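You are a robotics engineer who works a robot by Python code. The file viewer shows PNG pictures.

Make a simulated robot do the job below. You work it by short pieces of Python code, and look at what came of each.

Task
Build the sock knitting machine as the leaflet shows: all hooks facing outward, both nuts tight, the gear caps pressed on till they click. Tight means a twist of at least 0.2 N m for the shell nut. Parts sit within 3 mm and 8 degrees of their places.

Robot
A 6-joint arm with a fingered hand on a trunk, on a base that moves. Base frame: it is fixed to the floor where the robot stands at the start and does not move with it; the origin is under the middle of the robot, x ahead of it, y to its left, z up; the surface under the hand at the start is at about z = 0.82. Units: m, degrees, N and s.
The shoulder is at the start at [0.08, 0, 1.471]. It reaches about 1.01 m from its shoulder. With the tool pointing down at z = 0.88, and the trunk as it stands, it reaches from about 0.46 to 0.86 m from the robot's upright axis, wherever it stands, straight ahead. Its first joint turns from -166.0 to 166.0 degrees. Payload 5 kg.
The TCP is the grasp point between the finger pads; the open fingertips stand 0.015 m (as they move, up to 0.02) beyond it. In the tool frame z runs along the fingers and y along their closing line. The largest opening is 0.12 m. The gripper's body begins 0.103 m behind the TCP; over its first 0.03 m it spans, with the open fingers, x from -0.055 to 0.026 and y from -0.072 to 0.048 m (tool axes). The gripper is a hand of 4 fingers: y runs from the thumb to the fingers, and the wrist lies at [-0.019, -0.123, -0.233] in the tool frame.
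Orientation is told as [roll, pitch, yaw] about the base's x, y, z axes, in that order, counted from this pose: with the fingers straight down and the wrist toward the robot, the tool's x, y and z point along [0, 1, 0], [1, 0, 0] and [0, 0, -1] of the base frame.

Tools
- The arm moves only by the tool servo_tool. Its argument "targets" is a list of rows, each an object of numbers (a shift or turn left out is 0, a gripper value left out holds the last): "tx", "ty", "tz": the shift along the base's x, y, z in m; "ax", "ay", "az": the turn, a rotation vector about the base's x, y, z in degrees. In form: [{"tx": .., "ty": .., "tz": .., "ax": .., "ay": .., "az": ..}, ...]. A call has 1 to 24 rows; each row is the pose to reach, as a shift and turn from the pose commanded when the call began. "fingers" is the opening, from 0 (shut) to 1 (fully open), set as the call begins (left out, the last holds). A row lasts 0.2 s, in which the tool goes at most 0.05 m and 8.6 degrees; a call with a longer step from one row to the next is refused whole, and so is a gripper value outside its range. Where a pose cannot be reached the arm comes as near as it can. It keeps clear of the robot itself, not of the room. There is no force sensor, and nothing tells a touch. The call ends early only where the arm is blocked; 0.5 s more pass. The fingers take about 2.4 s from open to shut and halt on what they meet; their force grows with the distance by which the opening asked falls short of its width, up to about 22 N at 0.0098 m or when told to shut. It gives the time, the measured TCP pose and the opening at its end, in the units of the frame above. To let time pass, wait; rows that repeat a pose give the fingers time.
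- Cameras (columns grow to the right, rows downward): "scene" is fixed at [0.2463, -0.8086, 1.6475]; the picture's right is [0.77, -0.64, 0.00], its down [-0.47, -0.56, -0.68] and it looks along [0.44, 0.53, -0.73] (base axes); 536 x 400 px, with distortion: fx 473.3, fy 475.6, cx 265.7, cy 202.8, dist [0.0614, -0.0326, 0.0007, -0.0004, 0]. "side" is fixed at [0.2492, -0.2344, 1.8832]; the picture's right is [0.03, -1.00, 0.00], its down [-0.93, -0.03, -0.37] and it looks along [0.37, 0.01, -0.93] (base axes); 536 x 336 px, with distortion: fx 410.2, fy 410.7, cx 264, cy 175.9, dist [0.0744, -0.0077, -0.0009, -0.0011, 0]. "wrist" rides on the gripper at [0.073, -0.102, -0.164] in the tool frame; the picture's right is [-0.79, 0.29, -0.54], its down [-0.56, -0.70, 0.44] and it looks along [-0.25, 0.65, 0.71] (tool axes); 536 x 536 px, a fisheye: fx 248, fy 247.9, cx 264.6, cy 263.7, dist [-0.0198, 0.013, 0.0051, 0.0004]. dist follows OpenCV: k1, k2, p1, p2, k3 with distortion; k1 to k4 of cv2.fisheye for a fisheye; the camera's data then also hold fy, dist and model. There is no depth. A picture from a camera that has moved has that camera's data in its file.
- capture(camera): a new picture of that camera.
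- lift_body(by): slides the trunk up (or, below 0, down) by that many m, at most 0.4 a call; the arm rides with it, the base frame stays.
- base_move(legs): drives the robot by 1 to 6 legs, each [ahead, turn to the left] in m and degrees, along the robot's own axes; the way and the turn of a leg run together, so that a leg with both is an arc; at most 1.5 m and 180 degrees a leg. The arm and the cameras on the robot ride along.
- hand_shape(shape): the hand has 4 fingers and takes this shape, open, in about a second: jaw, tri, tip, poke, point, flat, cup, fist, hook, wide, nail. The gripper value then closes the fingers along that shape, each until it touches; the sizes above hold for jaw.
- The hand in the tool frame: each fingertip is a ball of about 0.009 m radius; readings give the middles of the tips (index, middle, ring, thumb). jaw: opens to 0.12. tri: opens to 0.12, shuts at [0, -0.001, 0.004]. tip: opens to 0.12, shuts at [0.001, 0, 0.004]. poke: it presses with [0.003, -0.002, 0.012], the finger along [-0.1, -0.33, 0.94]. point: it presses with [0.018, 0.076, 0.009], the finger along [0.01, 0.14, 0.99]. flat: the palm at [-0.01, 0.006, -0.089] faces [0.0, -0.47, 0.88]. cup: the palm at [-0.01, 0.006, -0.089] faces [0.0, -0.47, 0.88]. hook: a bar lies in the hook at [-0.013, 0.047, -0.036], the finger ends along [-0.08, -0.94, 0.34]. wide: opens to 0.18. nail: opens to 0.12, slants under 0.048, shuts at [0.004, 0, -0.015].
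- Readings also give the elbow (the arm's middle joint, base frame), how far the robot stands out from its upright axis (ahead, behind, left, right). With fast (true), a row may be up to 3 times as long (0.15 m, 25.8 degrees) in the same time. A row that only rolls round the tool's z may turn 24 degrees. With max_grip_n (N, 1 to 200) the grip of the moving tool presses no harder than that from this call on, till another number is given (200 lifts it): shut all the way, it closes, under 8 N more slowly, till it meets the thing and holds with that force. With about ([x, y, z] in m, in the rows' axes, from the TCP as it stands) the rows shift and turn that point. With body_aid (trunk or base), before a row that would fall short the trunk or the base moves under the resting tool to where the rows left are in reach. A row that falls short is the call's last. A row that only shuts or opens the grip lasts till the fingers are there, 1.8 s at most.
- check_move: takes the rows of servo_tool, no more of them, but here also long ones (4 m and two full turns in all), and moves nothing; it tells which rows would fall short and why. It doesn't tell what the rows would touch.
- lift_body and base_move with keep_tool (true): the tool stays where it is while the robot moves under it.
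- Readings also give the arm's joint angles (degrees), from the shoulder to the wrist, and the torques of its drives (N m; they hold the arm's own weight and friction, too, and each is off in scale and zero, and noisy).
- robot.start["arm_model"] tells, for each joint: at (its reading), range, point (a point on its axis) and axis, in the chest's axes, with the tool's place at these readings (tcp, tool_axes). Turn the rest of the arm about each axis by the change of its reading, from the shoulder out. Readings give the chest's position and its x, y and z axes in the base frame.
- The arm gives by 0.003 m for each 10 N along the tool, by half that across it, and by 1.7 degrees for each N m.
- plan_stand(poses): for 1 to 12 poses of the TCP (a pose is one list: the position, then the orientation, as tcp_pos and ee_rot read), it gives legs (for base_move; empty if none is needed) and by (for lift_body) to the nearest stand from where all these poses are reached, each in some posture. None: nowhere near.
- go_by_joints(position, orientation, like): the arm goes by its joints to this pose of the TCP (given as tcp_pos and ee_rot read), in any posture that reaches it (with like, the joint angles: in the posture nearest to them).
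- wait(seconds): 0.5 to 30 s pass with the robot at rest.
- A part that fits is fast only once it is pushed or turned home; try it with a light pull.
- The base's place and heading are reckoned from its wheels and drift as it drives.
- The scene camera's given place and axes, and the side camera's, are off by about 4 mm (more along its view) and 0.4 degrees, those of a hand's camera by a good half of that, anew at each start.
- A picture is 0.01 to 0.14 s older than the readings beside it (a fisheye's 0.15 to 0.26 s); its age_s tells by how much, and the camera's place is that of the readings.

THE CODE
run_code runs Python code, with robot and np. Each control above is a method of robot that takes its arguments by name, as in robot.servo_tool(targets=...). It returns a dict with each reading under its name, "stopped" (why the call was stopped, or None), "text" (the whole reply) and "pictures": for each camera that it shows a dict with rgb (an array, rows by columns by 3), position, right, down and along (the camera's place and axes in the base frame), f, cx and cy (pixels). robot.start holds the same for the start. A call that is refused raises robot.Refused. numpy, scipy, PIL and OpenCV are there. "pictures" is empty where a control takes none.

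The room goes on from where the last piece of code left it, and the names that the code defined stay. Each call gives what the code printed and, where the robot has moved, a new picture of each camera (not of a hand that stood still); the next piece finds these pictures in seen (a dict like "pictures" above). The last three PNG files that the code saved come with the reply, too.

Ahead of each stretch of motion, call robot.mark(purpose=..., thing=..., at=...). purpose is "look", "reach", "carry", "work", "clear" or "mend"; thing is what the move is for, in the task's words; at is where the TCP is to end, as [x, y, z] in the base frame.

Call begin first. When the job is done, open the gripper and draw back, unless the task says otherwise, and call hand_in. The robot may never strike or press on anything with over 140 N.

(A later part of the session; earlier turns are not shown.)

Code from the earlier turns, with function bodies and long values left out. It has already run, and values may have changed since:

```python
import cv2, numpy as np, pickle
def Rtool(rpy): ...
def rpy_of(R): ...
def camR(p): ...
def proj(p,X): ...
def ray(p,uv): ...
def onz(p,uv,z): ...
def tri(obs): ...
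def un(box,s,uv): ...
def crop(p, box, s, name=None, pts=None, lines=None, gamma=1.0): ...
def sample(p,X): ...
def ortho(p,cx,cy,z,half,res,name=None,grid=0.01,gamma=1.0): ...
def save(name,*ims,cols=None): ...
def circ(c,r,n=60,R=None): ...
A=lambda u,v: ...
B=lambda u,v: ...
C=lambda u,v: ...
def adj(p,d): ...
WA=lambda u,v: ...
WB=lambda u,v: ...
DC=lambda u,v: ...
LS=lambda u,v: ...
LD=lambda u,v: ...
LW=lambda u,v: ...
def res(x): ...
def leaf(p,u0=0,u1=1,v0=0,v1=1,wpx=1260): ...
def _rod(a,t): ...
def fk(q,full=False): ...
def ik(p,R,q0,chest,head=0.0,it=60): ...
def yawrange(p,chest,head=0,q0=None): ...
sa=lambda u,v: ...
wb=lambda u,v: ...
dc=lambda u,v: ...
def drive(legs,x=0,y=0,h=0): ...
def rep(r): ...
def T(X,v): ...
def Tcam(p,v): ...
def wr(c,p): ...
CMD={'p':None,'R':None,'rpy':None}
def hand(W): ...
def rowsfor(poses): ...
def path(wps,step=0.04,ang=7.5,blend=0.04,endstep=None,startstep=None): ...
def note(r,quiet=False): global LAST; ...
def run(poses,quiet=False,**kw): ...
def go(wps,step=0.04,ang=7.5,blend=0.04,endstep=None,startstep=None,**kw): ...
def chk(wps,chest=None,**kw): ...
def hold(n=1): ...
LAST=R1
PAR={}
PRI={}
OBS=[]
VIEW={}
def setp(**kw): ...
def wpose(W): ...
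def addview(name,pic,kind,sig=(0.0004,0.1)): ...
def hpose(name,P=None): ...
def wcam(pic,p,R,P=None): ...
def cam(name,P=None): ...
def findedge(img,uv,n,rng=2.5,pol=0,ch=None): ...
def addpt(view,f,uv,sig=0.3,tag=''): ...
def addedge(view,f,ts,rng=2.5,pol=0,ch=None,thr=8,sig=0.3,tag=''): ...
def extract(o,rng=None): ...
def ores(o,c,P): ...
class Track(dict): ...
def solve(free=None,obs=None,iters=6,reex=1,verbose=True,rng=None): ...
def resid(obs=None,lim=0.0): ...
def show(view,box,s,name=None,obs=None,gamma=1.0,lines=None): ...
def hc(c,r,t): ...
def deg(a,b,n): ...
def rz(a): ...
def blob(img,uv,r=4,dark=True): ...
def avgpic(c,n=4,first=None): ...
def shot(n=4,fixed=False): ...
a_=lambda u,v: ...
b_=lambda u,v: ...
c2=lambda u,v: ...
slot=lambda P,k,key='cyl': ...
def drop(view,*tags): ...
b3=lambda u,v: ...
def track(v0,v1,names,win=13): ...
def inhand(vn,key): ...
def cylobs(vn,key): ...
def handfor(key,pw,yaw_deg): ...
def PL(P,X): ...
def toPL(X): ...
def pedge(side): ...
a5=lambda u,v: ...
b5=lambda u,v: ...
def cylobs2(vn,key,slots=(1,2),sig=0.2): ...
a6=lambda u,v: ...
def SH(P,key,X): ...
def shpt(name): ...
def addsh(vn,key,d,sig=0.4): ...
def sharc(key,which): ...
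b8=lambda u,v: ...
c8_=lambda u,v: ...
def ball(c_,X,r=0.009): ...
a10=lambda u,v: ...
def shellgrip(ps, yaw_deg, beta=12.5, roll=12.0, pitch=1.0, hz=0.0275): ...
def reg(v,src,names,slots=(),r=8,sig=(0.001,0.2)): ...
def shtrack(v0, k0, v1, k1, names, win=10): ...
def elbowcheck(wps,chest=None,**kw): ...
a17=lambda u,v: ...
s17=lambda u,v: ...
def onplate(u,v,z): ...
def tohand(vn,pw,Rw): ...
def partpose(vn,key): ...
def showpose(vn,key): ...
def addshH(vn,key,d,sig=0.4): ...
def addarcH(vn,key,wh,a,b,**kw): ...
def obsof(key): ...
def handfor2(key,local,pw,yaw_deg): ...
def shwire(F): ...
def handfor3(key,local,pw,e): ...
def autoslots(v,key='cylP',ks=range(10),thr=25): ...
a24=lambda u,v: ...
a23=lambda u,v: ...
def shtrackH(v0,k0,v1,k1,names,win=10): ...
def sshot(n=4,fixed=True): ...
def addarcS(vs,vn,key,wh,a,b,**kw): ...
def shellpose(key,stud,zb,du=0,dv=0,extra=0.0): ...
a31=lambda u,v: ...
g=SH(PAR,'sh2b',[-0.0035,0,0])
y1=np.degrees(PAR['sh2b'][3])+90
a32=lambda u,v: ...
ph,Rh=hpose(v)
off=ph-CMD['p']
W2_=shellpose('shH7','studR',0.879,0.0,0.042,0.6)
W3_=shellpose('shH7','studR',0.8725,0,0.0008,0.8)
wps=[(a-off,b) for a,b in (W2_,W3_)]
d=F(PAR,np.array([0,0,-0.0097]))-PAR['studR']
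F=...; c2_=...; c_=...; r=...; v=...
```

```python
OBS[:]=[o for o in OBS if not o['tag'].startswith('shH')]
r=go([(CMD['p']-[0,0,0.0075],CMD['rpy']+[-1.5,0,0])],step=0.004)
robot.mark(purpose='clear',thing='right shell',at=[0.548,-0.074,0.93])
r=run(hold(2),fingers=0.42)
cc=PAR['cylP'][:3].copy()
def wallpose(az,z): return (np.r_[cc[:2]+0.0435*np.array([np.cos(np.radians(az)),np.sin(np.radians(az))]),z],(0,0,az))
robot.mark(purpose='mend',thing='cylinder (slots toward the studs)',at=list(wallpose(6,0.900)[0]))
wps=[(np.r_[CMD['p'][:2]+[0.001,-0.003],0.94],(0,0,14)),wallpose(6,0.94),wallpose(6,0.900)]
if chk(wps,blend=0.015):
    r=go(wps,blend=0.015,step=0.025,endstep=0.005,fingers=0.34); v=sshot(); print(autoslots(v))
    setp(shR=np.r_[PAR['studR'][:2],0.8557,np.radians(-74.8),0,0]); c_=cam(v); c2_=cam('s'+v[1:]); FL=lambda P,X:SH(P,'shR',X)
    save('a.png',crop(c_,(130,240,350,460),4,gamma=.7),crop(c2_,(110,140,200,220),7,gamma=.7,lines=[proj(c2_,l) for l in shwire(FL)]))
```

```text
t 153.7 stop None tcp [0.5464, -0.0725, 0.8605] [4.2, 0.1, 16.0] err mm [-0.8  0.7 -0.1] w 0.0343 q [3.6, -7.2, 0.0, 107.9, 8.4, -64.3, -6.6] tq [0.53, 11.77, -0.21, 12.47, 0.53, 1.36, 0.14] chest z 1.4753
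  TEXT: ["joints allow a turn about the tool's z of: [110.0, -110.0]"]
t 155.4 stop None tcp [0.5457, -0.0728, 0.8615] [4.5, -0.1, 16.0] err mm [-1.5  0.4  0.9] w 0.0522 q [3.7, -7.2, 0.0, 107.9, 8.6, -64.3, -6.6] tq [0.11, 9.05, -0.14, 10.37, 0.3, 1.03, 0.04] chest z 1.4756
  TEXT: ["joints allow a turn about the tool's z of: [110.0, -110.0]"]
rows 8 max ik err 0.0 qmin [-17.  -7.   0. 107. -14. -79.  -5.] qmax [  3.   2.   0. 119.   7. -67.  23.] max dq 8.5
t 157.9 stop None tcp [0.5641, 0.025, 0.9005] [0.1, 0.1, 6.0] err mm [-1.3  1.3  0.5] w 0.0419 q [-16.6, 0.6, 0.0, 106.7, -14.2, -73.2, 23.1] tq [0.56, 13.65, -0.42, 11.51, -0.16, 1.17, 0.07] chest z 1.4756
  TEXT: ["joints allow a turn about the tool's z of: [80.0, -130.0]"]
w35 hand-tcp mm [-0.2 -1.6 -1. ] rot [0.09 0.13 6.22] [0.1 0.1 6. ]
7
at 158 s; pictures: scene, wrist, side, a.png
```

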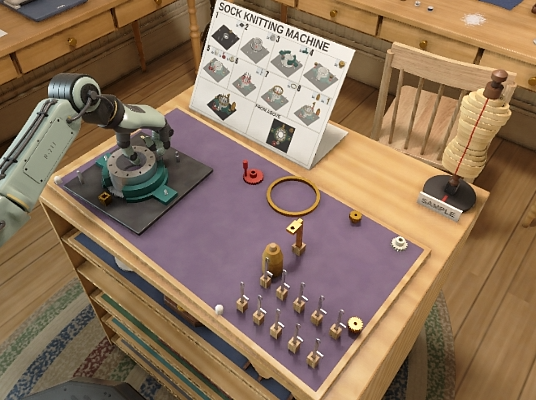

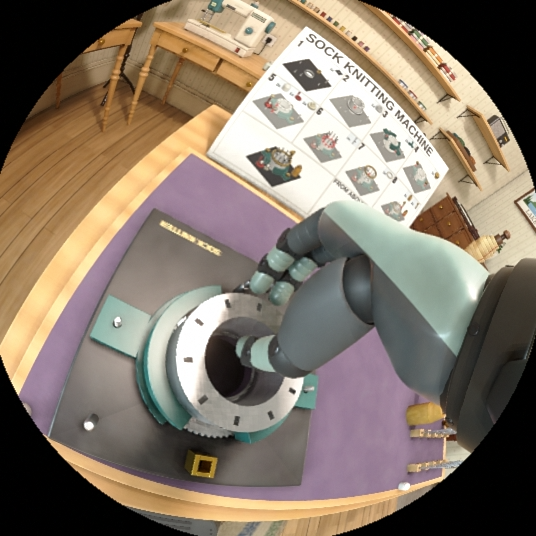

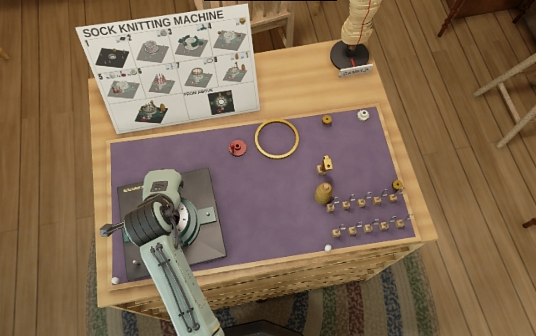

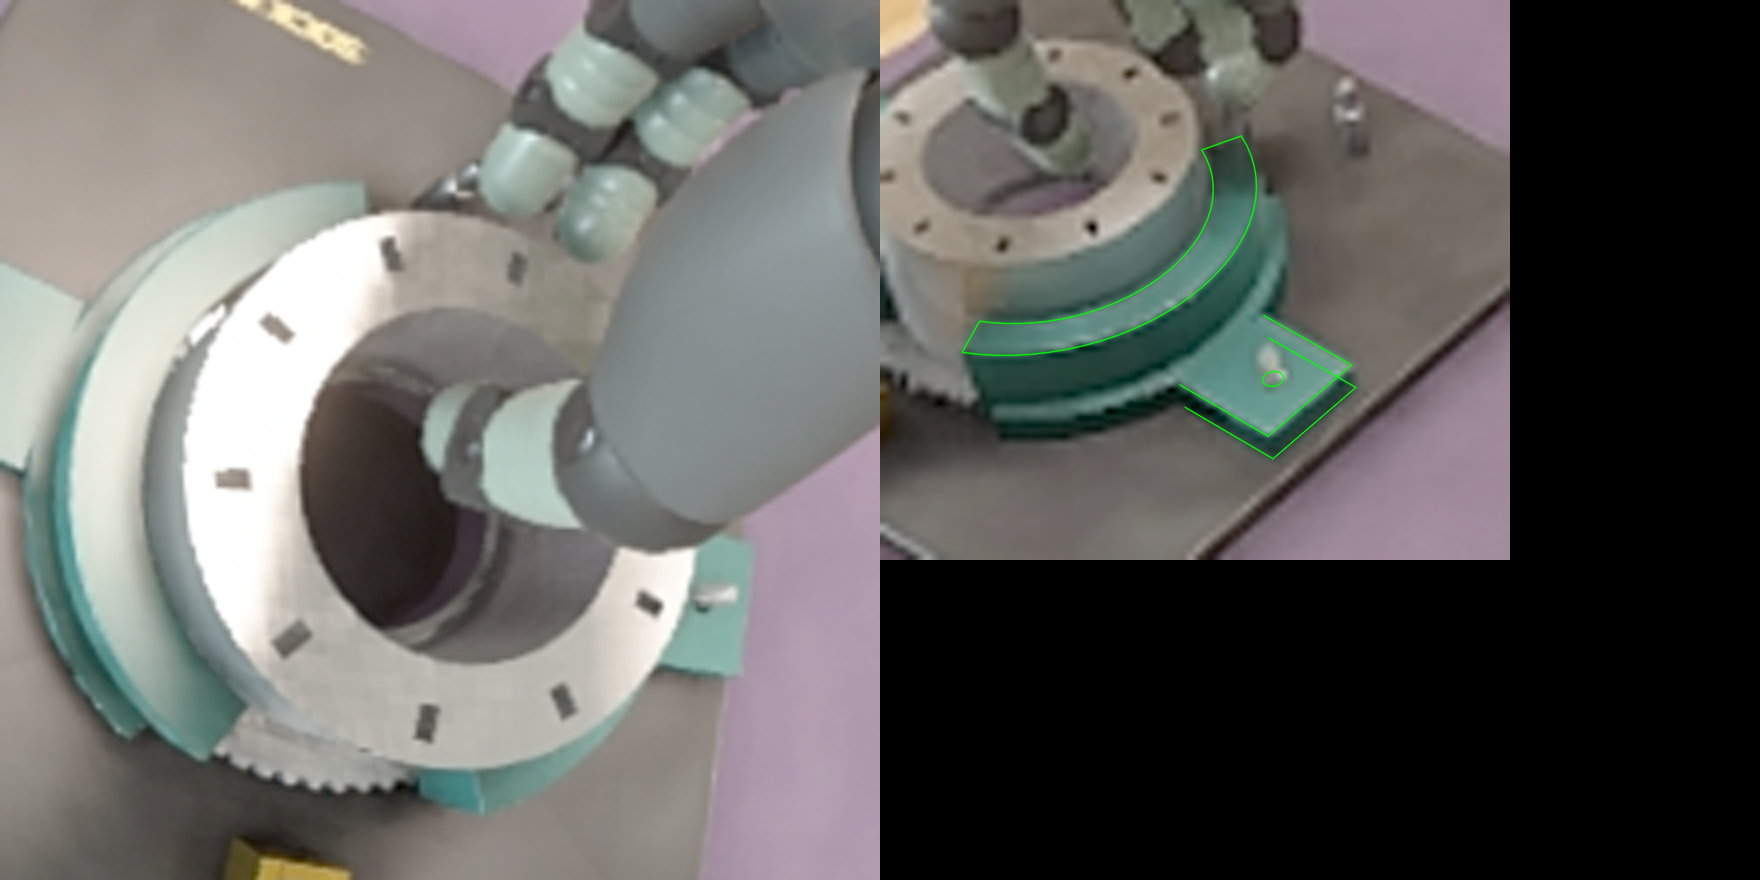

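```python
reg('w35','w22',['sock'],sig=(0.001,0.15))
robot.mark(purpose='work',thing='cylinder (turn slots toward the studs)',at=list(wallpose(24,0.900)[0]))
r=run(hold(4),fingers=0.0,max_grip_n=16)
r=run([wallpose(a,0.900) for a in (7,9,12)])
v=sshot(); 
def slotfit(v,key,init,rng=range(10)):
    setp(**{key:init}); PRI['v_'+v]=(np.zeros(6),np.array([.0007]*3+[np.radians(.15)]*3)); n=autoslots(v,key,rng); print('slots',n)
    PRI[key]=(np.array(init,float),np.array([.003,.003,.0002,.1])); solve([key]); print('phase',np.degrees(PAR[key][3]))
track('w35',v,['sock','studL']); solve(['v_'+v])
slotfit(v,'cylT',PAR['cylP']+[0,0,0,np.radians(4.5)])
```

```text
v_w35 [ 0.6 -0.9 -0.2 -1.6  0.2  1. ] +- [0.1 0.2 0.3 2.3 2.2 1.6]
fit-cmd [-0.8 -0.   0.6] [0.   0.14 0.17]
t 161.3 stop None tcp [0.5644, 0.025, 0.9008] [0.1, 0.1, 6.3] err mm [-1.   1.3  0.8] w 0.0163 q [-16.6, 0.6, 0.0, 106.7, -14.2, -73.1, 23.1] tq [0.34, 13.68, -0.48, 11.15, -0.15, 0.97, 0.04] chest z 1.4756
  TEXT: ["joints allow a turn about the tool's z of: [80.0, -130.0]"]
t 162.4 stop None tcp [0.5651, 0.0265, 0.9006] [0.0, 0.1, 11.7] err mm [ 0.4 -1.7  0.6] w 0.0158 q [-15.4, 0.4, 0.0, 106.9, -10.2, -71.8, 16.3] tq [-2.56, 13.02, 0.05, 11.11, 0.63, 1.15, 0.19] chest z 1.4766
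  TEXT: ["joints allow a turn about the tool's z of: [90.0, -130.0]"]
w36 hand-tcp mm [-0.2  0.1 -1.6] rot [-0.09  0.07 11.9 ] [ 0.   0.1 11.8]
v_w36 [-0.3  0.5 -0.2  0.5 -0.3 -1.2] +- [0.2 0.2 0.3 1.7 1.7 1.4]
slots 5
cylT [ 522.1   19.7  904.5 -325.6] +- [0.1 0.1 0.2 2.5]
phase -18.65669431927919
at 163 s; pictures: scene, wrist, side
```

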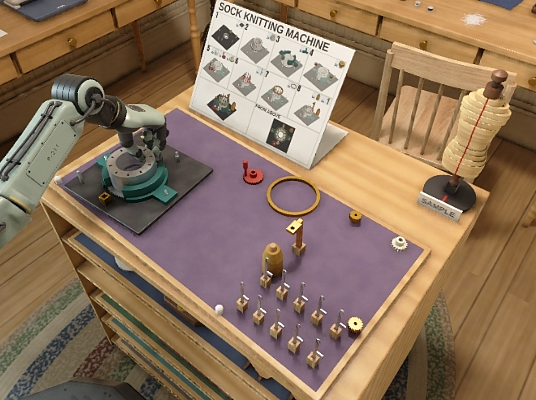

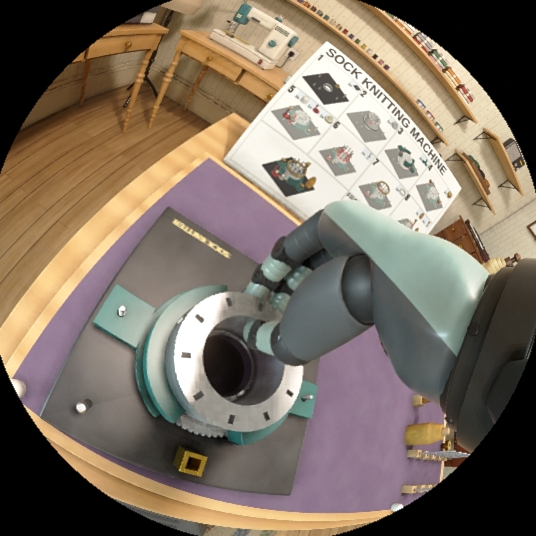

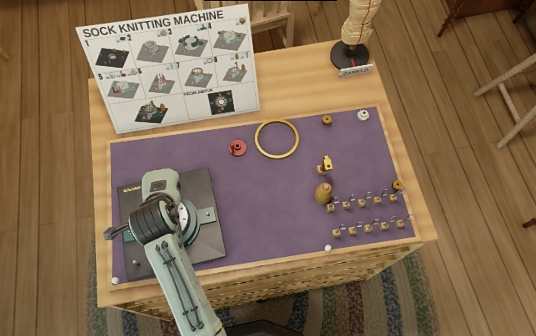

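```python
r=run([wallpose(a,0.900) for a in (14,17.5,21.5,25,27,27.8)])
r=run(hold(2),fingers=0.32,max_grip_n=200)
v=sshot(); track('w36',v,['sock','studL']); PRI['v_'+v]=PRI['v_w36']; solve(['v_'+v])
slotfit(v,'cylU',PAR['cylP']+[0,0,0,np.radians(17.9)])
print('plate centre',PAR['plate'][:2],(PAR['studL']+PAR['studR'])[:2]/2, 'stud dir',np.degrees(np.arctan2(*(PAR['studL']-PAR['studR'])[1::-1])))
# nut shape from the earlier close views
ims=[]
for vn,k in (('w3','nutA'),('w3','nutB'),('w4','nutB'),('w2','nutA'),('s0','nutA'),('s0','nutB')):
    c_=cam(vn); uv=proj(c_,PAR[k]-[0,0,0.008]).round().astype(int); h=20 if vn[0]=='w' else 10
    X=PAR[k]; L=[proj(c_,circ(X,0.013)),proj(c_,circ(X-[0,0,0.012],0.013)),proj(c_,circ(np.r_[X[:2],0.8348],0.008))]
    ims.append(crop(c_,(uv[0]-h,uv[1]-h,uv[0]+h,uv[1]+h),200//h,lines=L,gamma=.6))
save('a.png',*ims,cols=3); print(PAR['nutA'],PAR['nutB'])
```

```text
t 164.3 stop None tcp [0.5601, 0.0372, 0.9018] [0.0, 0.2, 27.5] err mm [-0.5 -2.3  1.8] w 0.0164 q [-12.0, 0.9, 0.0, 106.3, 1.6, -70.4, -2.8] tq [-1.59, 14.1, -0.12, 10.61, 0.89, 1.04, 0.16] chest z 1.4766
  TEXT: ["joints allow a turn about the tool's z of: [100.0, -110.0]"]
t 165.9 stop None tcp [0.5606, 0.0391, 0.9003] [0.1, 0.2, 27.5] err mm [-0.  -0.4  0.3] w 0.0381 q [-12.1, 0.9, 0.0, 106.4, 1.7, -70.4, -2.7] tq [0.28, 14.45, -0.04, 11.11, 0.23, 1.13, 0.06] chest z 1.4751
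  TEXT: ["joints allow a turn about the tool's z of: [100.0, -110.0]"]
w37 hand-tcp mm [-0.2  0.6  0.3] rot [-0.1   0.17 27.56] [ 0.1  0.2 27.5]
v_w37 [-0.5  0.2  0.5  0.4  0.9 -1.3] +- [0.2 0.3 0.5 2.6 2.5 1.8]
slots 5
cylU [522.2  19.8 904.6 -72.1] +- [0.1 0.1 0.2 2.4]
phase -4.132381187981383
plate centre [0.5224 0.0195] [0.5224 0.0196] stud dir 105.0073561378765
[ 0.8418 -0.3945  0.8539] [ 0.6464 -0.5764  0.8531]
at 166 s; pictures: scene, wrist, side, a.png
```

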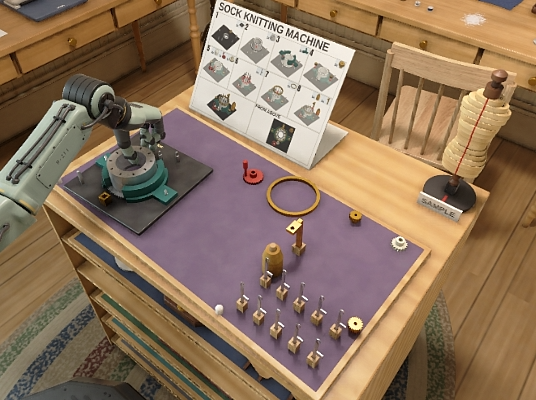

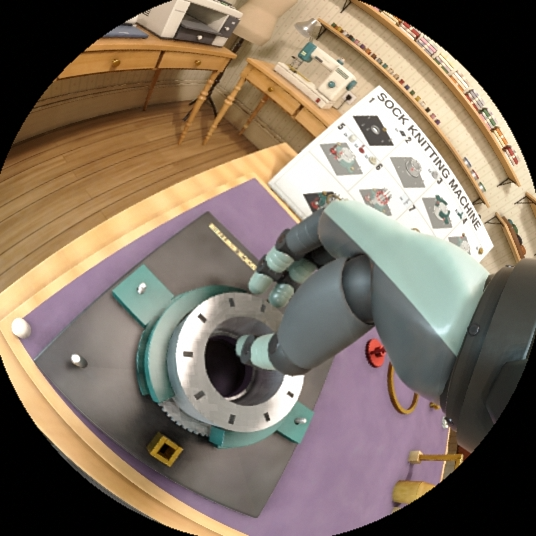

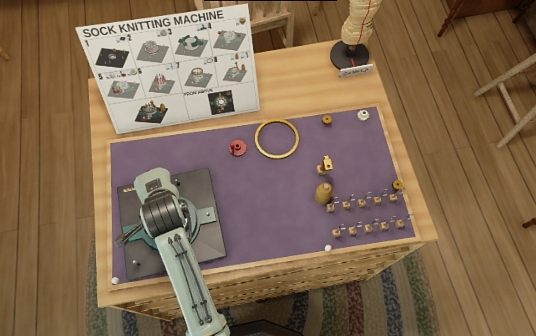

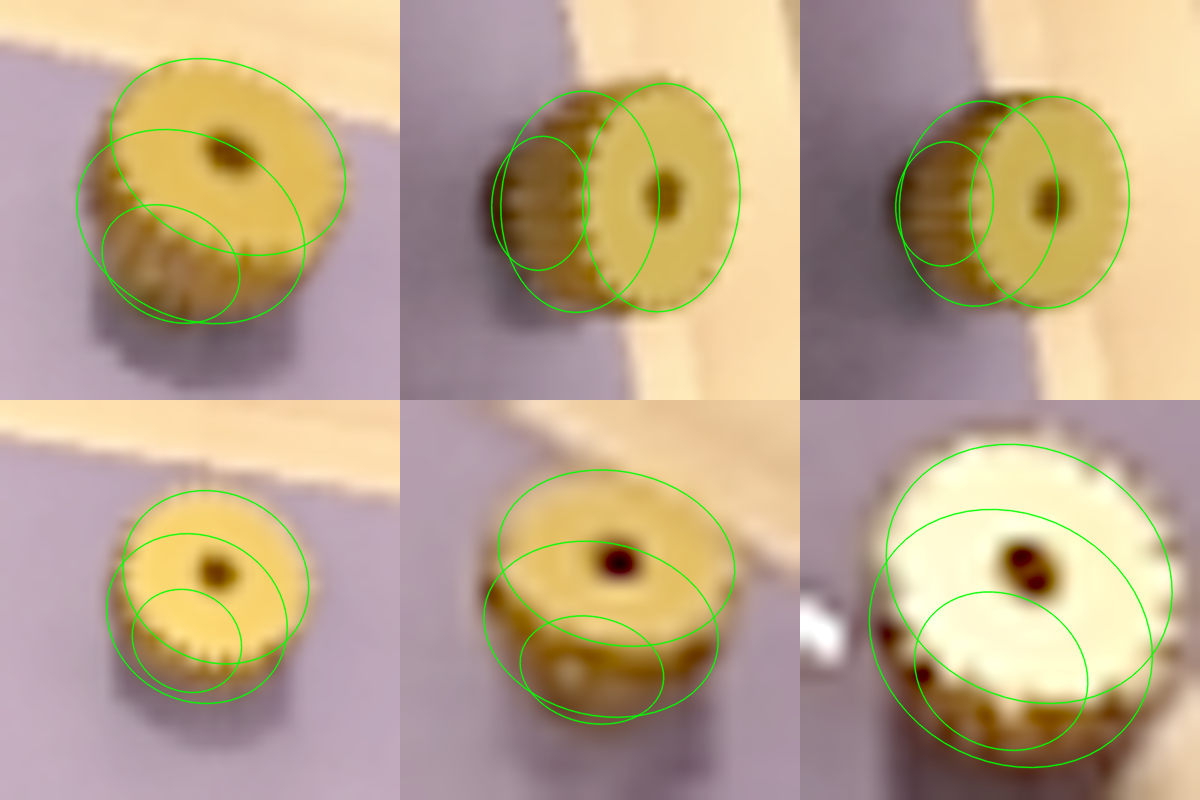

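```python
# holder-top centres (slot mouths) and hook tops seen in w2 and w3
H2={5:(228,603),6:(412,584),7:(588,555),8:(747,521),9:(886,481),1:(470,846),2:(638,797),3:(791,751),4:(926,702)}
H3={6:(178,497),7:(410,430),8:(600,357),9:(755,283),3:(658,648),4:(800,553)}
T2={5:(293,721),6:(528,684),7:(740,631),8:(918,571),9:(1066,511),2:(794,916),3:(957,836),4:(1101,761)}
T3={6:(446,680),7:(718,531),8:(915,398),9:(1050,290)}
for k in H3:
    X,e=tri([(cam('w2'),a_(*H2[k])),(cam('w3'),b3(*H3[k]))]); print('holder',k,X,e.round(1))
for k in T3:
    X,e=tri([(cam('w2'),a_(*T2[k])),(cam('w3'),b3(*T3[k]))]); print('top',k,X,e.round(1))
def vplane(c_,X0,ang,w=0.03,z0=0.83,z1=0.93,res=0.00015):
    s_=np.arange(-w/3,w,res); z=np.arange(z1,z0,-res); S_,Z_=np.meshgrid(s_,z)
    X=np.stack([X0[0]+S_*np.cos(ang),X0[1]+S_*np.sin(ang),Z_],-1); im=sample(c_,X).copy()
    for zz in np.arange(0.84,z1,0.01): im[int((z1-zz)/res),:12]=(255,0,0)
    for ss in np.arange(-0.01,w,0.005): im[-12:,min(int((ss+w/3)/res),im.shape[1]-1)]=(255,0,0)
    return im
ims=[]
for k in (6,7):
    X,e=tri([(cam('w2'),a_(*H2[k])),(cam('w3'),b3(*H3[k]))])
    for vn in ('w3','w4'): ims.append(vplane(cam(vn),X,np.radians(-79)))
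save('a.png',*ims)
```

```text
holder 6 [ 0.59   -0.4358  0.8581] [ 0.4 -0.5 -0.2  0.4]
holder 7 [ 0.5961 -0.4776  0.8553] [ 0.  -0.1 -0.   0.1]
holder 8 [ 0.6022 -0.5207  0.8521] [-0.  0.  0. -0.]
holder 9 [ 0.6103 -0.561   0.8535] [ 0. -0.  0.  0.]
holder 3 [ 0.5361 -0.5306  0.8571] [ 0. -0. -0.  0.]
holder 4 [ 0.5415 -0.5743  0.8534] [ 0.1 -0.4 -0.   0.3]
top 6 [ 0.5873 -0.4403  0.9219] [-0.2  0.3  0.1 -0.2]
top 7 [ 0.5942 -0.4831  0.9196] [-0.1  0.3  0.  -0.2]
top 8 [ 0.6028 -0.523   0.9212] [-0.   0.1  0.  -0. ]
top 9 [ 0.6103 -0.5634  0.9211] [-0.   0.2 -0.  -0.1]
at 166 s; pictures: a.png
```

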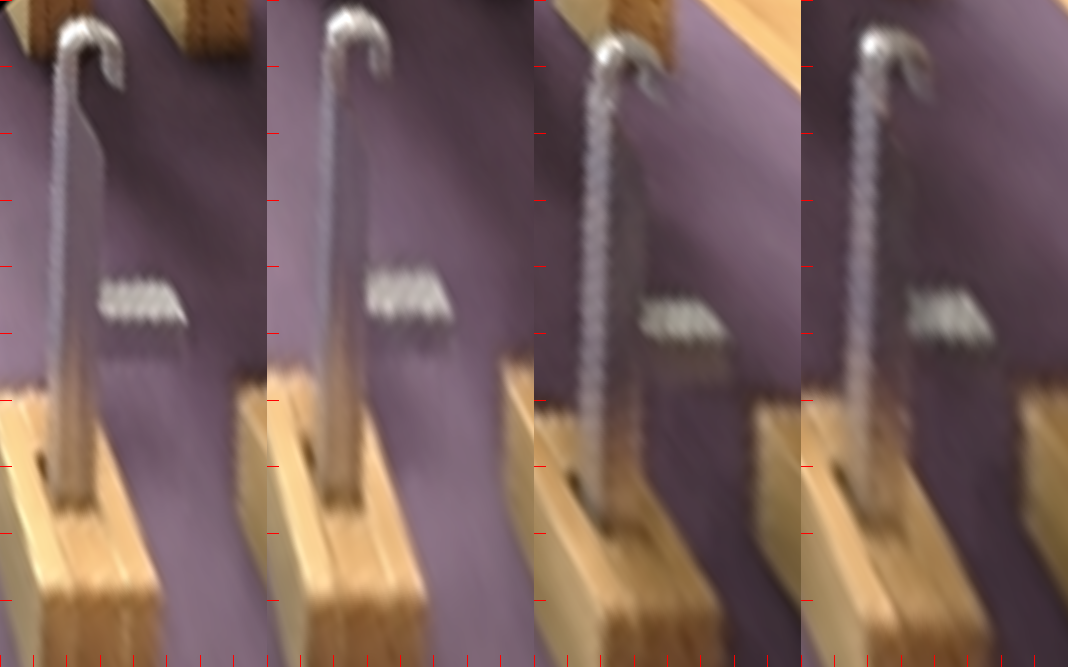

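```python
drop('w36',*['slot%d'%k for k in range(10)]); CK='cylU'
CMD['p']=CMD['p']+[-0.0004,0.0,0.0004]
def grippose(X,yaw,pitch=-2.0,roll=0.0,loc=(0,0.002,0.0043)):
    e=np.array([roll,pitch,yaw]); return np.asarray(X,float)-Rtool(e)@np.array(loc), e
p,e=grippose(PAR['nutA']-[0,0,0.004],-10)
robot.mark(purpose='reach',thing='first nut',at=list(p))
wps=[(np.r_[CMD['p'][:2],0.955],CMD['rpy']),(p+[0,0,0.115],e)]
if chk(wps,blend=0.03):
    r=go(wps,blend=0.03,fingers=0.36)
    CMD['p']=CMD['p']-[0,0,0.09]; r=note(robot.lift_body(by=-0.09)); v=sshot(); c_=cam(v); ph,Rh=hpose(v)
    crop(c_,(190,250,330,400),6,'a.png',gamma=.7,lines=[ball(c_,ph+Rh@t) for t in np.array(LAST['fingertips'])]+[proj(c_,circ(PAR['nutA'],0.0137))])
```

```text
rows 16 max ik err 0.0 qmin [-12.   1.   0.  61.   2. -80. -11.] qmax [ 31.  38.   0. 113.   7. -61.  -3.] max dq 6.7
t 170.1 stop None tcp [0.8401, -0.3954, 0.9695] [0.2, -1.9, -9.8] err mm [ 0.5 -1.3  0.4] w 0.0423 q [31.1, 38.3, 0.0, 61.2, 6.3, -60.9, -9.8] tq [-0.6, 30.0, 0.03, 11.36, 0.28, 1.28, 0.12] chest z 1.4751
  TEXT: ["joints allow a turn about the tool's z of: [70.0, -40.0]"]
t 171.7 stop None tcp [0.8383, -0.3951, 0.8799] [0.1, -2.0, -10.3] err mm [-1.3 -1.   0.8] w 0.0423 q [31.1, 38.3, 0.0, 61.4, 5.9, -61.0, -9.1] tq [0.07, 30.35, -0.38, 10.96, 0.37, 1.25, 0.01] chest z 1.3844
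w38 hand-tcp mm [ 2.5  0.8 -0.4] rot [  0.11  -1.93 -10.28] [  0.1  -2.  -10.3]
at 172 s; pictures: scene, wrist, side, a.png
```

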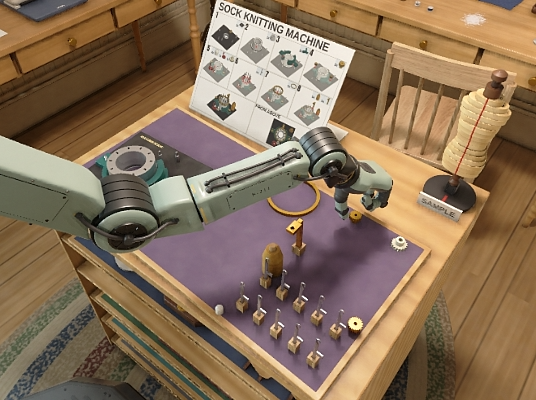

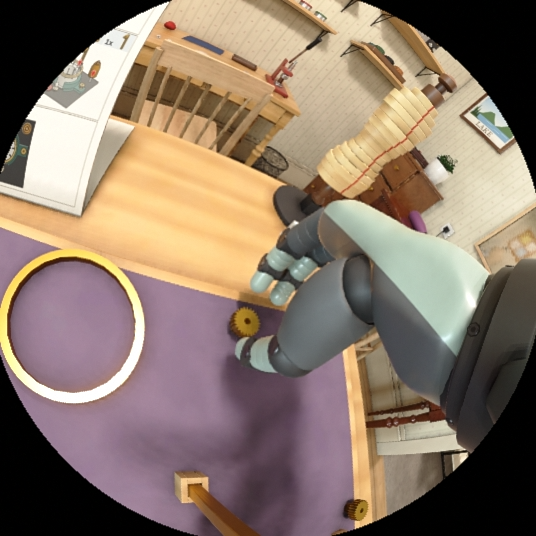

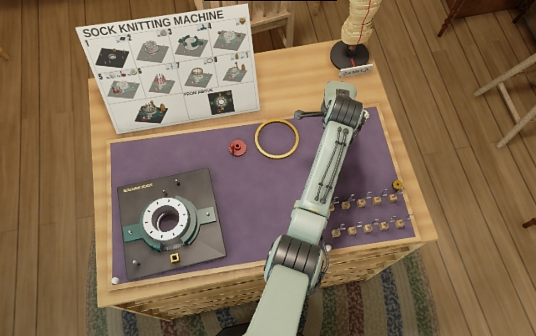

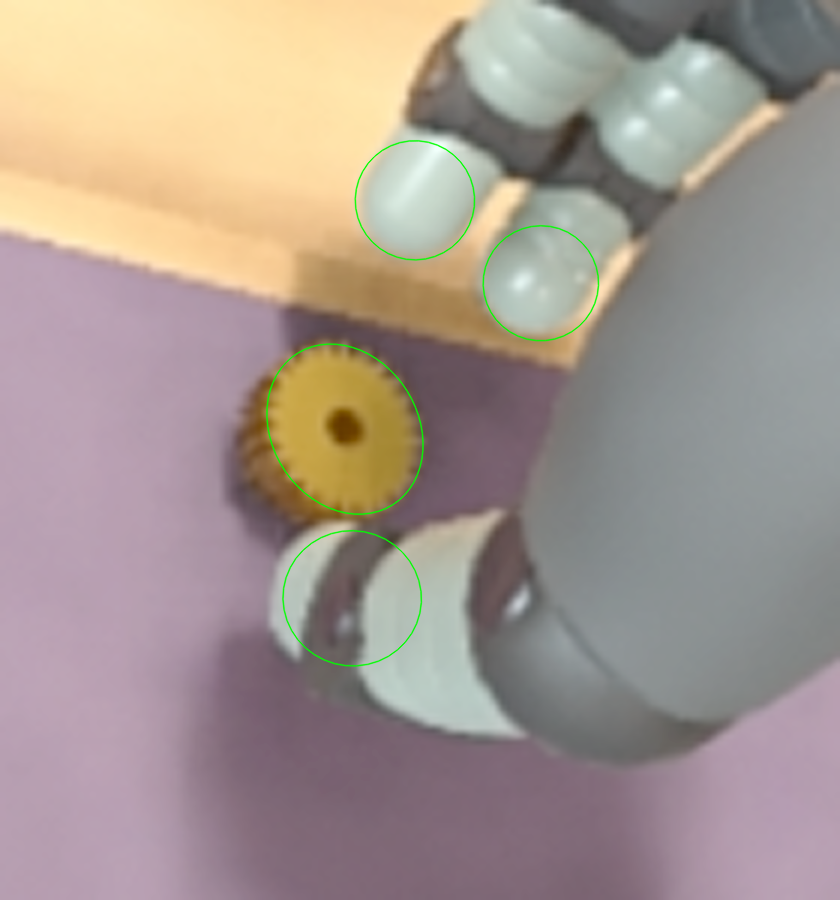

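```python
v='w38'; c_=cam(v); PRI['v_'+v]=(np.zeros(6),np.array([.0008]*3+[np.radians(.15)]*3))
addpt(v,'nutA',blob(c_['rgb'],proj(c_,PAR['nutA']),6),0.25); track('w3',v,['nutB'])
setp(ring=[0.7845,-0.2525,0.839,0.061,0.052])
for vn in ('w38','w2','w3','w4','s0','d2'):
    for wh in (3,4): addedge(vn,(lambda wh:lambda P,t:hc(P['ring'],P['ring'][wh],t))(wh),deg(0,354,60),rng=3,thr=8,tag='ring%d'%wh,sig=0.5)
solve(['ring']); 
save('a.png',show('w38',(0,235,160,420),4,obs=obsof('ring')),show('w2',(0,210,120,330),5,obs=obsof('ring')))
OBS[:]=[o for o in OBS if not o['tag'].startswith('ring')]
solve(['nutA','nutB','v_w38','v_w3','v_w2','v_w4']); ph,Rh=hpose(v); off=ph-CMD['p']; print(off)
p,e=grippose(PAR['nutA']-[0,0,0.004],-10)
r=go([(p-off+[0,0,0.012],e),(p-off,e)],step=0.008,blend=0.003,endstep=0.003); v=sshot()
r=run(hold(4),fingers=0.0,max_grip_n=14); print(r['fingertips'])
robot.mark(purpose='carry',thing='first nut',at=[0.548,-0.076,0.888])
r=go([(CMD['p']+[0,0,0.03],e)],step=0.012); v=sshot()
save('b.png',crop(cam('w39'),(220,270,310,370),6,gamma=.7),crop(cam('w40'),(220,270,310,370),6,gamma=.7))
```

```text
ring [ 784.6 -251.8  840.2   62.7   54.9] +- [0.1 0.1 0.3 0.1 0.1]
nutA [ 841.9 -394.5  853.8] +- [0.7 0.2 0.9]
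nutB [ 646.3 -576.3  853.2] +- [0.2 0.4 0.5]
v_w38 [ 0.2 -0.1 -0.3 -0.1 -0.   1.8] +- [0.4 0.5 0.5 2.4 2.3 1.8]
v_w3 [ 0.3  0.3 -0.2 -0.8  1.6 -0.1] +- [0.1 0.1 0.1 1.2 1.3 0.7]
v_w2 [ 1.  -1.4 -0.2  5.8  3.  -1.3] +- [0.2 0.2 0.2 1.7 1.7 0.9]
v_w4 [ 0.6  0.7 -0.1 -0.4  1.6 -0.3] +- [0.1 0.1 0.3 1.9 1.6 1.1]
[-0.0005 -0.0009 -0.    ]
t 173.5 stop None tcp [0.8391, -0.3941, 0.8548] [0.1, -2.0, -10.2] err mm [-1.2 -0.8  0.8] w 0.0423 q [31.0, 38.2, 0.0, 57.1, 6.2, -56.8, -9.5] tq [0.51, 29.75, -0.19, 11.62, 0.34, 1.24, 0.06] chest z 1.3844
  TEXT: ["joints allow a turn about the tool's z of: [70.0, -40.0]"]
w39 hand-tcp mm [-0.5 -0.4 -0.3] rot [  0.1   -1.9  -10.28] [  0.1  -1.9 -10.2]
t 176.3 stop None tcp [0.839, -0.3941, 0.8547] [0.1, -1.9, -10.2] err mm [-1.3 -0.8  0.7] w 0.0186 q [31.0, 38.2, 0.0, 57.2, 6.1, -56.8, -9.5] tq [0.37, 31.18, -0.13, 11.41, 0.34, 1.23, 0.09] chest z 1.3844
  TEXT: ["joints allow a turn about the tool's z of: [70.0, -40.0]"]
[[0.0107, 0.0171, 0.0054], [-0.0109, 0.0176, 0.0035], [-0.0331, -0.0067, -0.0771], [0.0002, -0.0179, 0.003]]
t 177.8 stop None tcp [0.8388, -0.3948, 0.885] [0.1, -1.9, -10.2] err mm [-1.5 -1.5  1. ] w 0.0136 q [31.0, 38.3, 0.0, 62.0, 5.8, -61.7, -8.9] tq [0.28, 30.81, -0.17, 10.8, 0.42, 1.29, 0.0] chest z 1.3844
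  TEXT: ["joints allow a turn about the tool's z of: [80.0, -50.0]"]
w40 hand-tcp mm [ 0.5 -0.2 -1.3] rot [  0.11  -1.95 -10.21] [  0.1  -2.  -10.1]
at 178 s; pictures: scene, wrist, side, a.png, b.png
```

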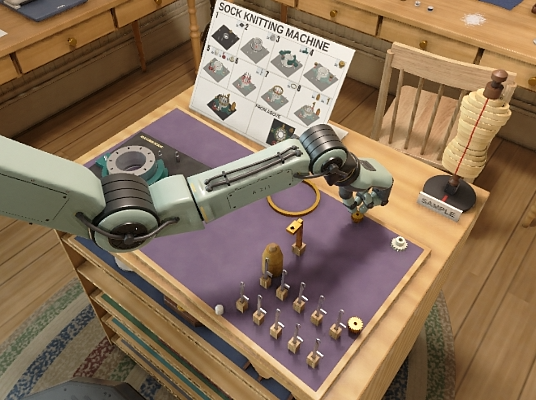

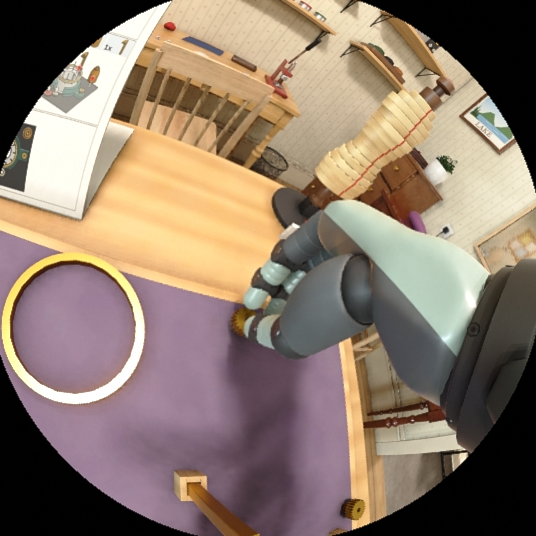

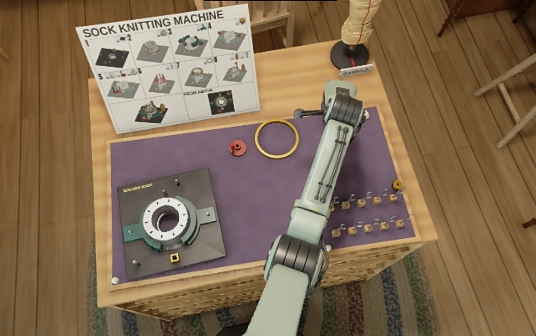

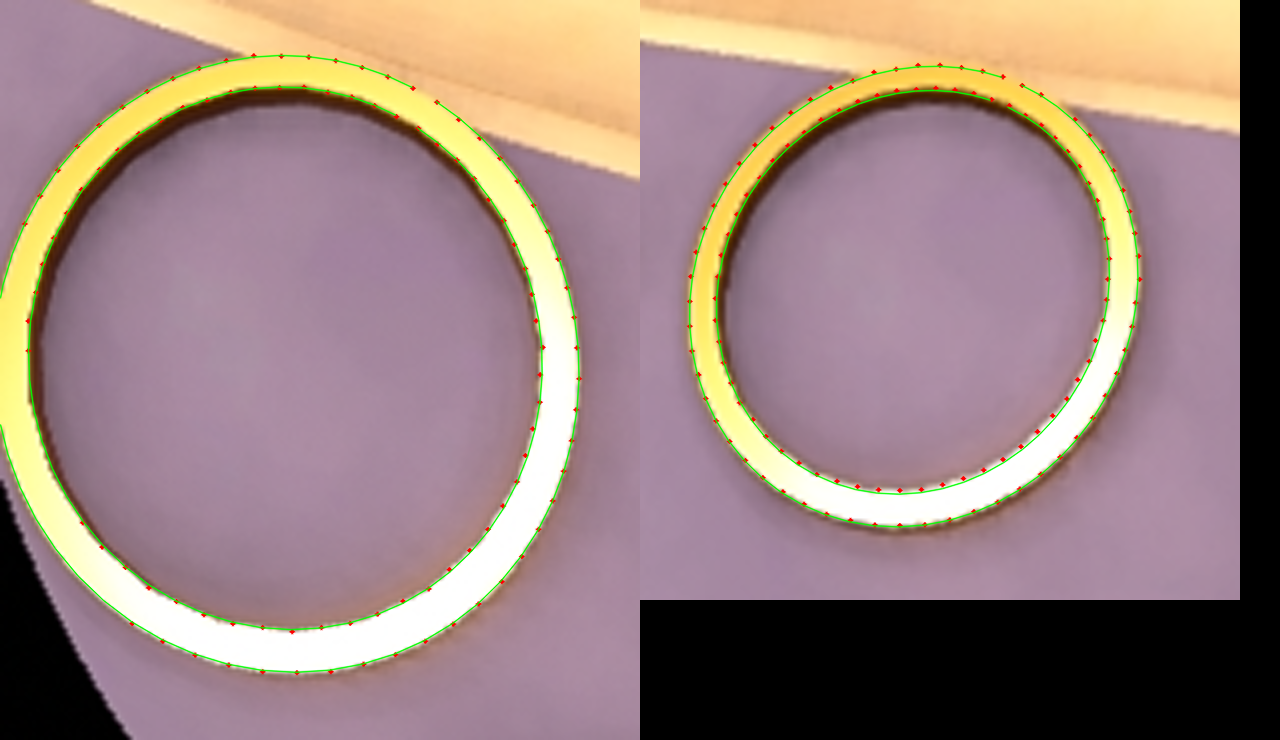

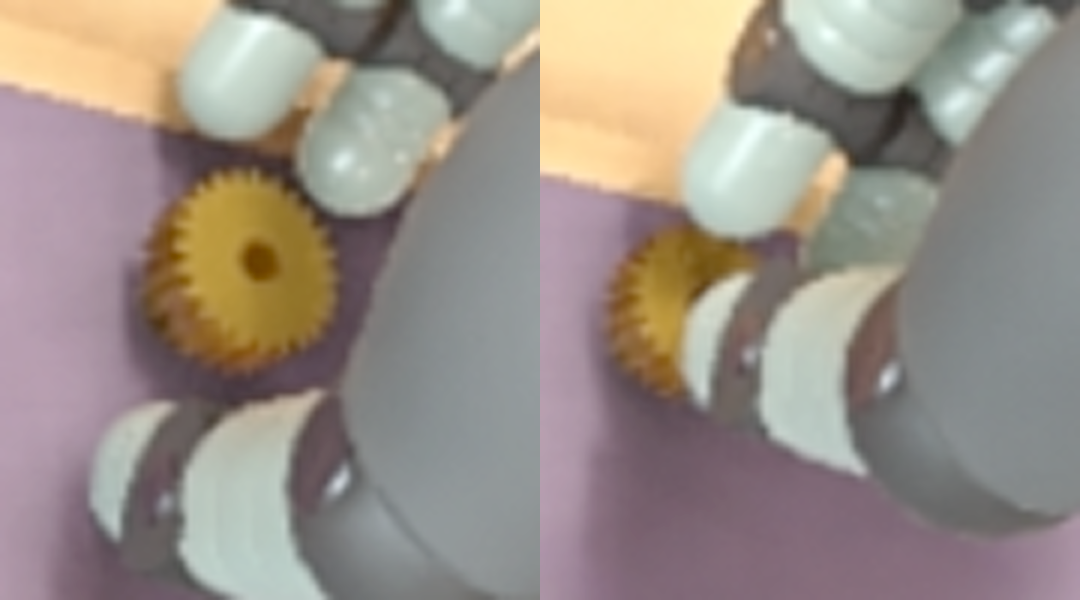

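```python
print(LAST['grip_width'],LAST['fingertips'])
ims=[]
for vn in ('s38','s39','s40'):
    c_=cam(vn); ph,Rh=hpose('w'+vn[1:]); tips=VIEW['w'+vn[1:]]['pic']['tips']
    ims.append(crop(c_,(335,185,385,235),8,gamma=.7,lines=[ball(c_,ph+Rh@t) for t in tips[[0,1,3]]]+[proj(c_,circ(PAR['nutA'],0.0137))]))
for vn in ('w38','w39','w40'):
    c_=cam(vn); ph,Rh=hpose(vn); tips=VIEW[vn]['pic']['tips']; X=PAR['nutA']
    ims.append(crop(c_,(215,270,295,350),5,gamma=.7,lines=[ball(c_,ph+Rh@t) for t in tips[[0,1,3]]]+[proj(c_,circ(X,0.0137)),proj(c_,circ(X-[0,0,.007],0.0137))]))
save('a.png',*ims,cols=3)
print(tri([(cam('w39'),blob(cam('w39')['rgb'],[263,313.5],6)),(cam('w38'),blob(cam('w38')['rgb'],[247,321],6)),(cam('s38'),blob(cam('s38')['rgb'],proj(cam('s38'),PAR['nutA']),2.3))]))
```

```text
0.0012 [[0.0112, 0.0098, 0.0035], [-0.0116, 0.0079, 0.0046], [-0.034, -0.0085, -0.0651], [0.0, -0.0103, 0.0036]]
(array([ 0.8416, -0.3949,  0.854 ]), array([-0.3365, -0.3414,  0.3595,  0.3949,  0.0146, -0.0554]))
at 178 s; pictures: a.png
```

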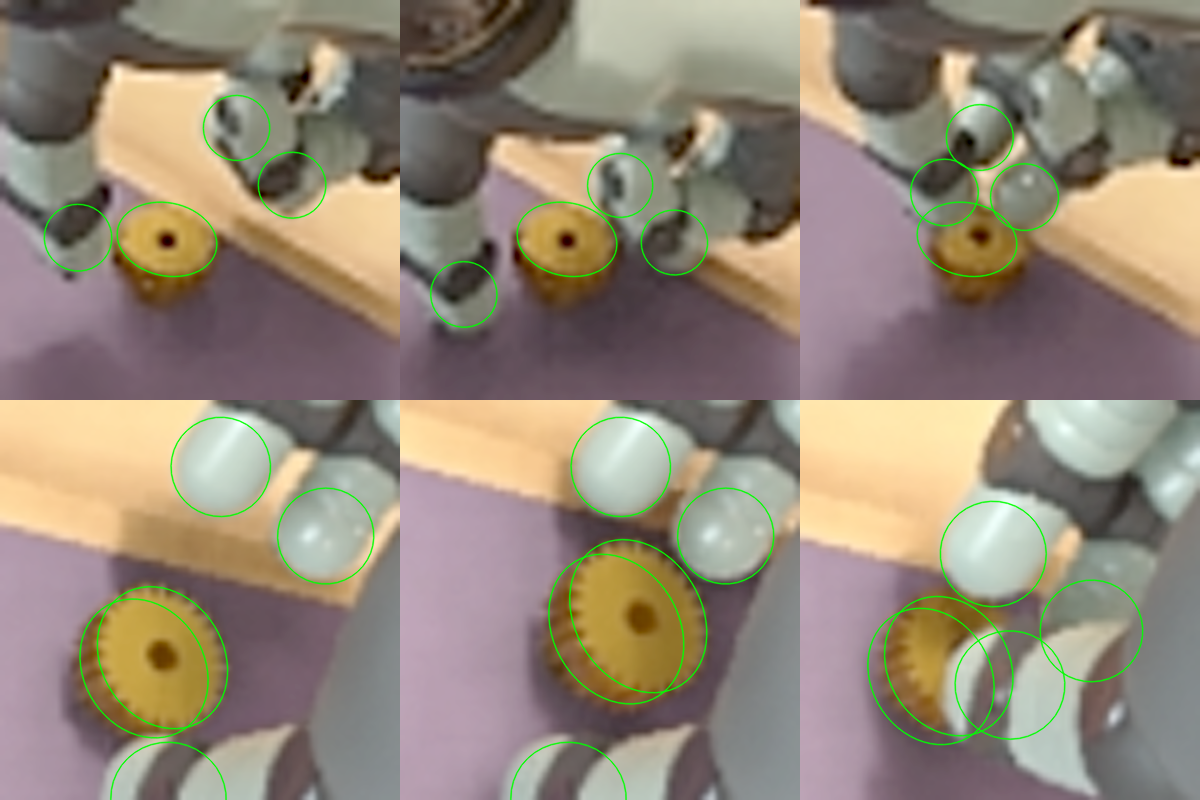

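```python
robot.mark(purpose='mend',thing='first nut',at=[0.845,-0.396,0.854])
r=note(robot.hand_shape(shape='tip')); print(r['fingertips'])
v=shot(4,True); c_=cam(v); c2_=cam('s'+v[1:])
uv=blob(c_['rgb'],[248,319],6); uvs=blob(c2_['rgb'],proj(c2_,PAR['nutA']+[0.004,0,0]),2.3); print(uv,onz(c_,uv,PAR['nutA'][2]),onz(c2_,uvs,PAR['nutA'][2]))
crop(c_,(200,230,330,410),5,'a.png',gamma=.7,pts=[uv])
```

```text
t 179.2 stop None tcp [0.8389, -0.3948, 0.885] [0.2, -2.0, -10.3] err mm [-1.4 -1.5  1. ] w 0.1107 q [31.0, 38.4, 0.0, 62.0, 5.8, -61.7, -8.9] tq [0.16, 29.77, -0.31, 11.29, 0.34, 1.19, 0.03] chest z 1.3844
[[0.0021, 0.0641, 0.0047], [-0.0114, -0.0048, -0.0543], [-0.034, -0.0085, -0.0651], [0.0005, -0.0669, 0.003]]
w41 hand-tcp mm [ 0.5 -0.2 -1.4] rot [  0.11  -1.96 -10.22] [  0.2  -2.  -10.3]
[247.8053 319.9828] [ 0.8457 -0.3974  0.8538] [ 0.8456 -0.3963  0.8538]
at 181 s; pictures: scene, wrist, side, a.png
```

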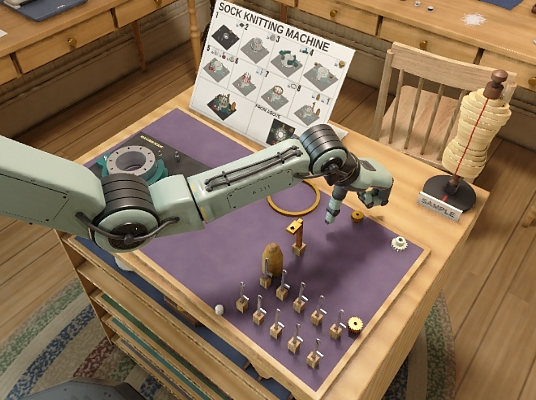

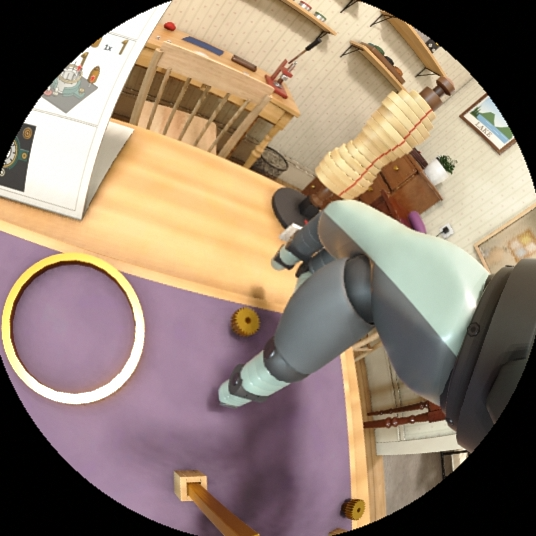

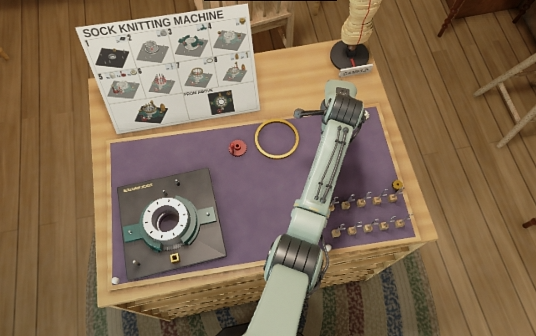

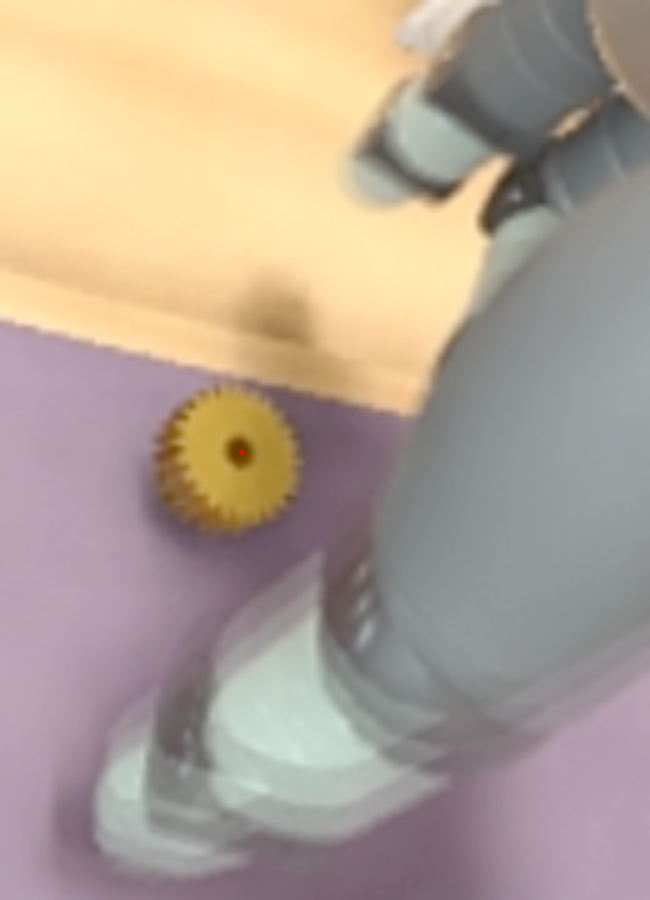

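```python
PAR['nutA']=np.array([0.8457,-0.3972,0.8538])
o={c:avgpic(c,3) for c in ('wrist','scene','side')}
save('a.png',crop(o['wrist'],(0,0,536,536),2))
save('b.png',crop(o['scene'],(0,0,536,400),2.5))
save('c.png',crop(o['side'],(0,0,536,336),2.5))
```

```text
at 184 s; pictures: a.png, b.png, c.png
```

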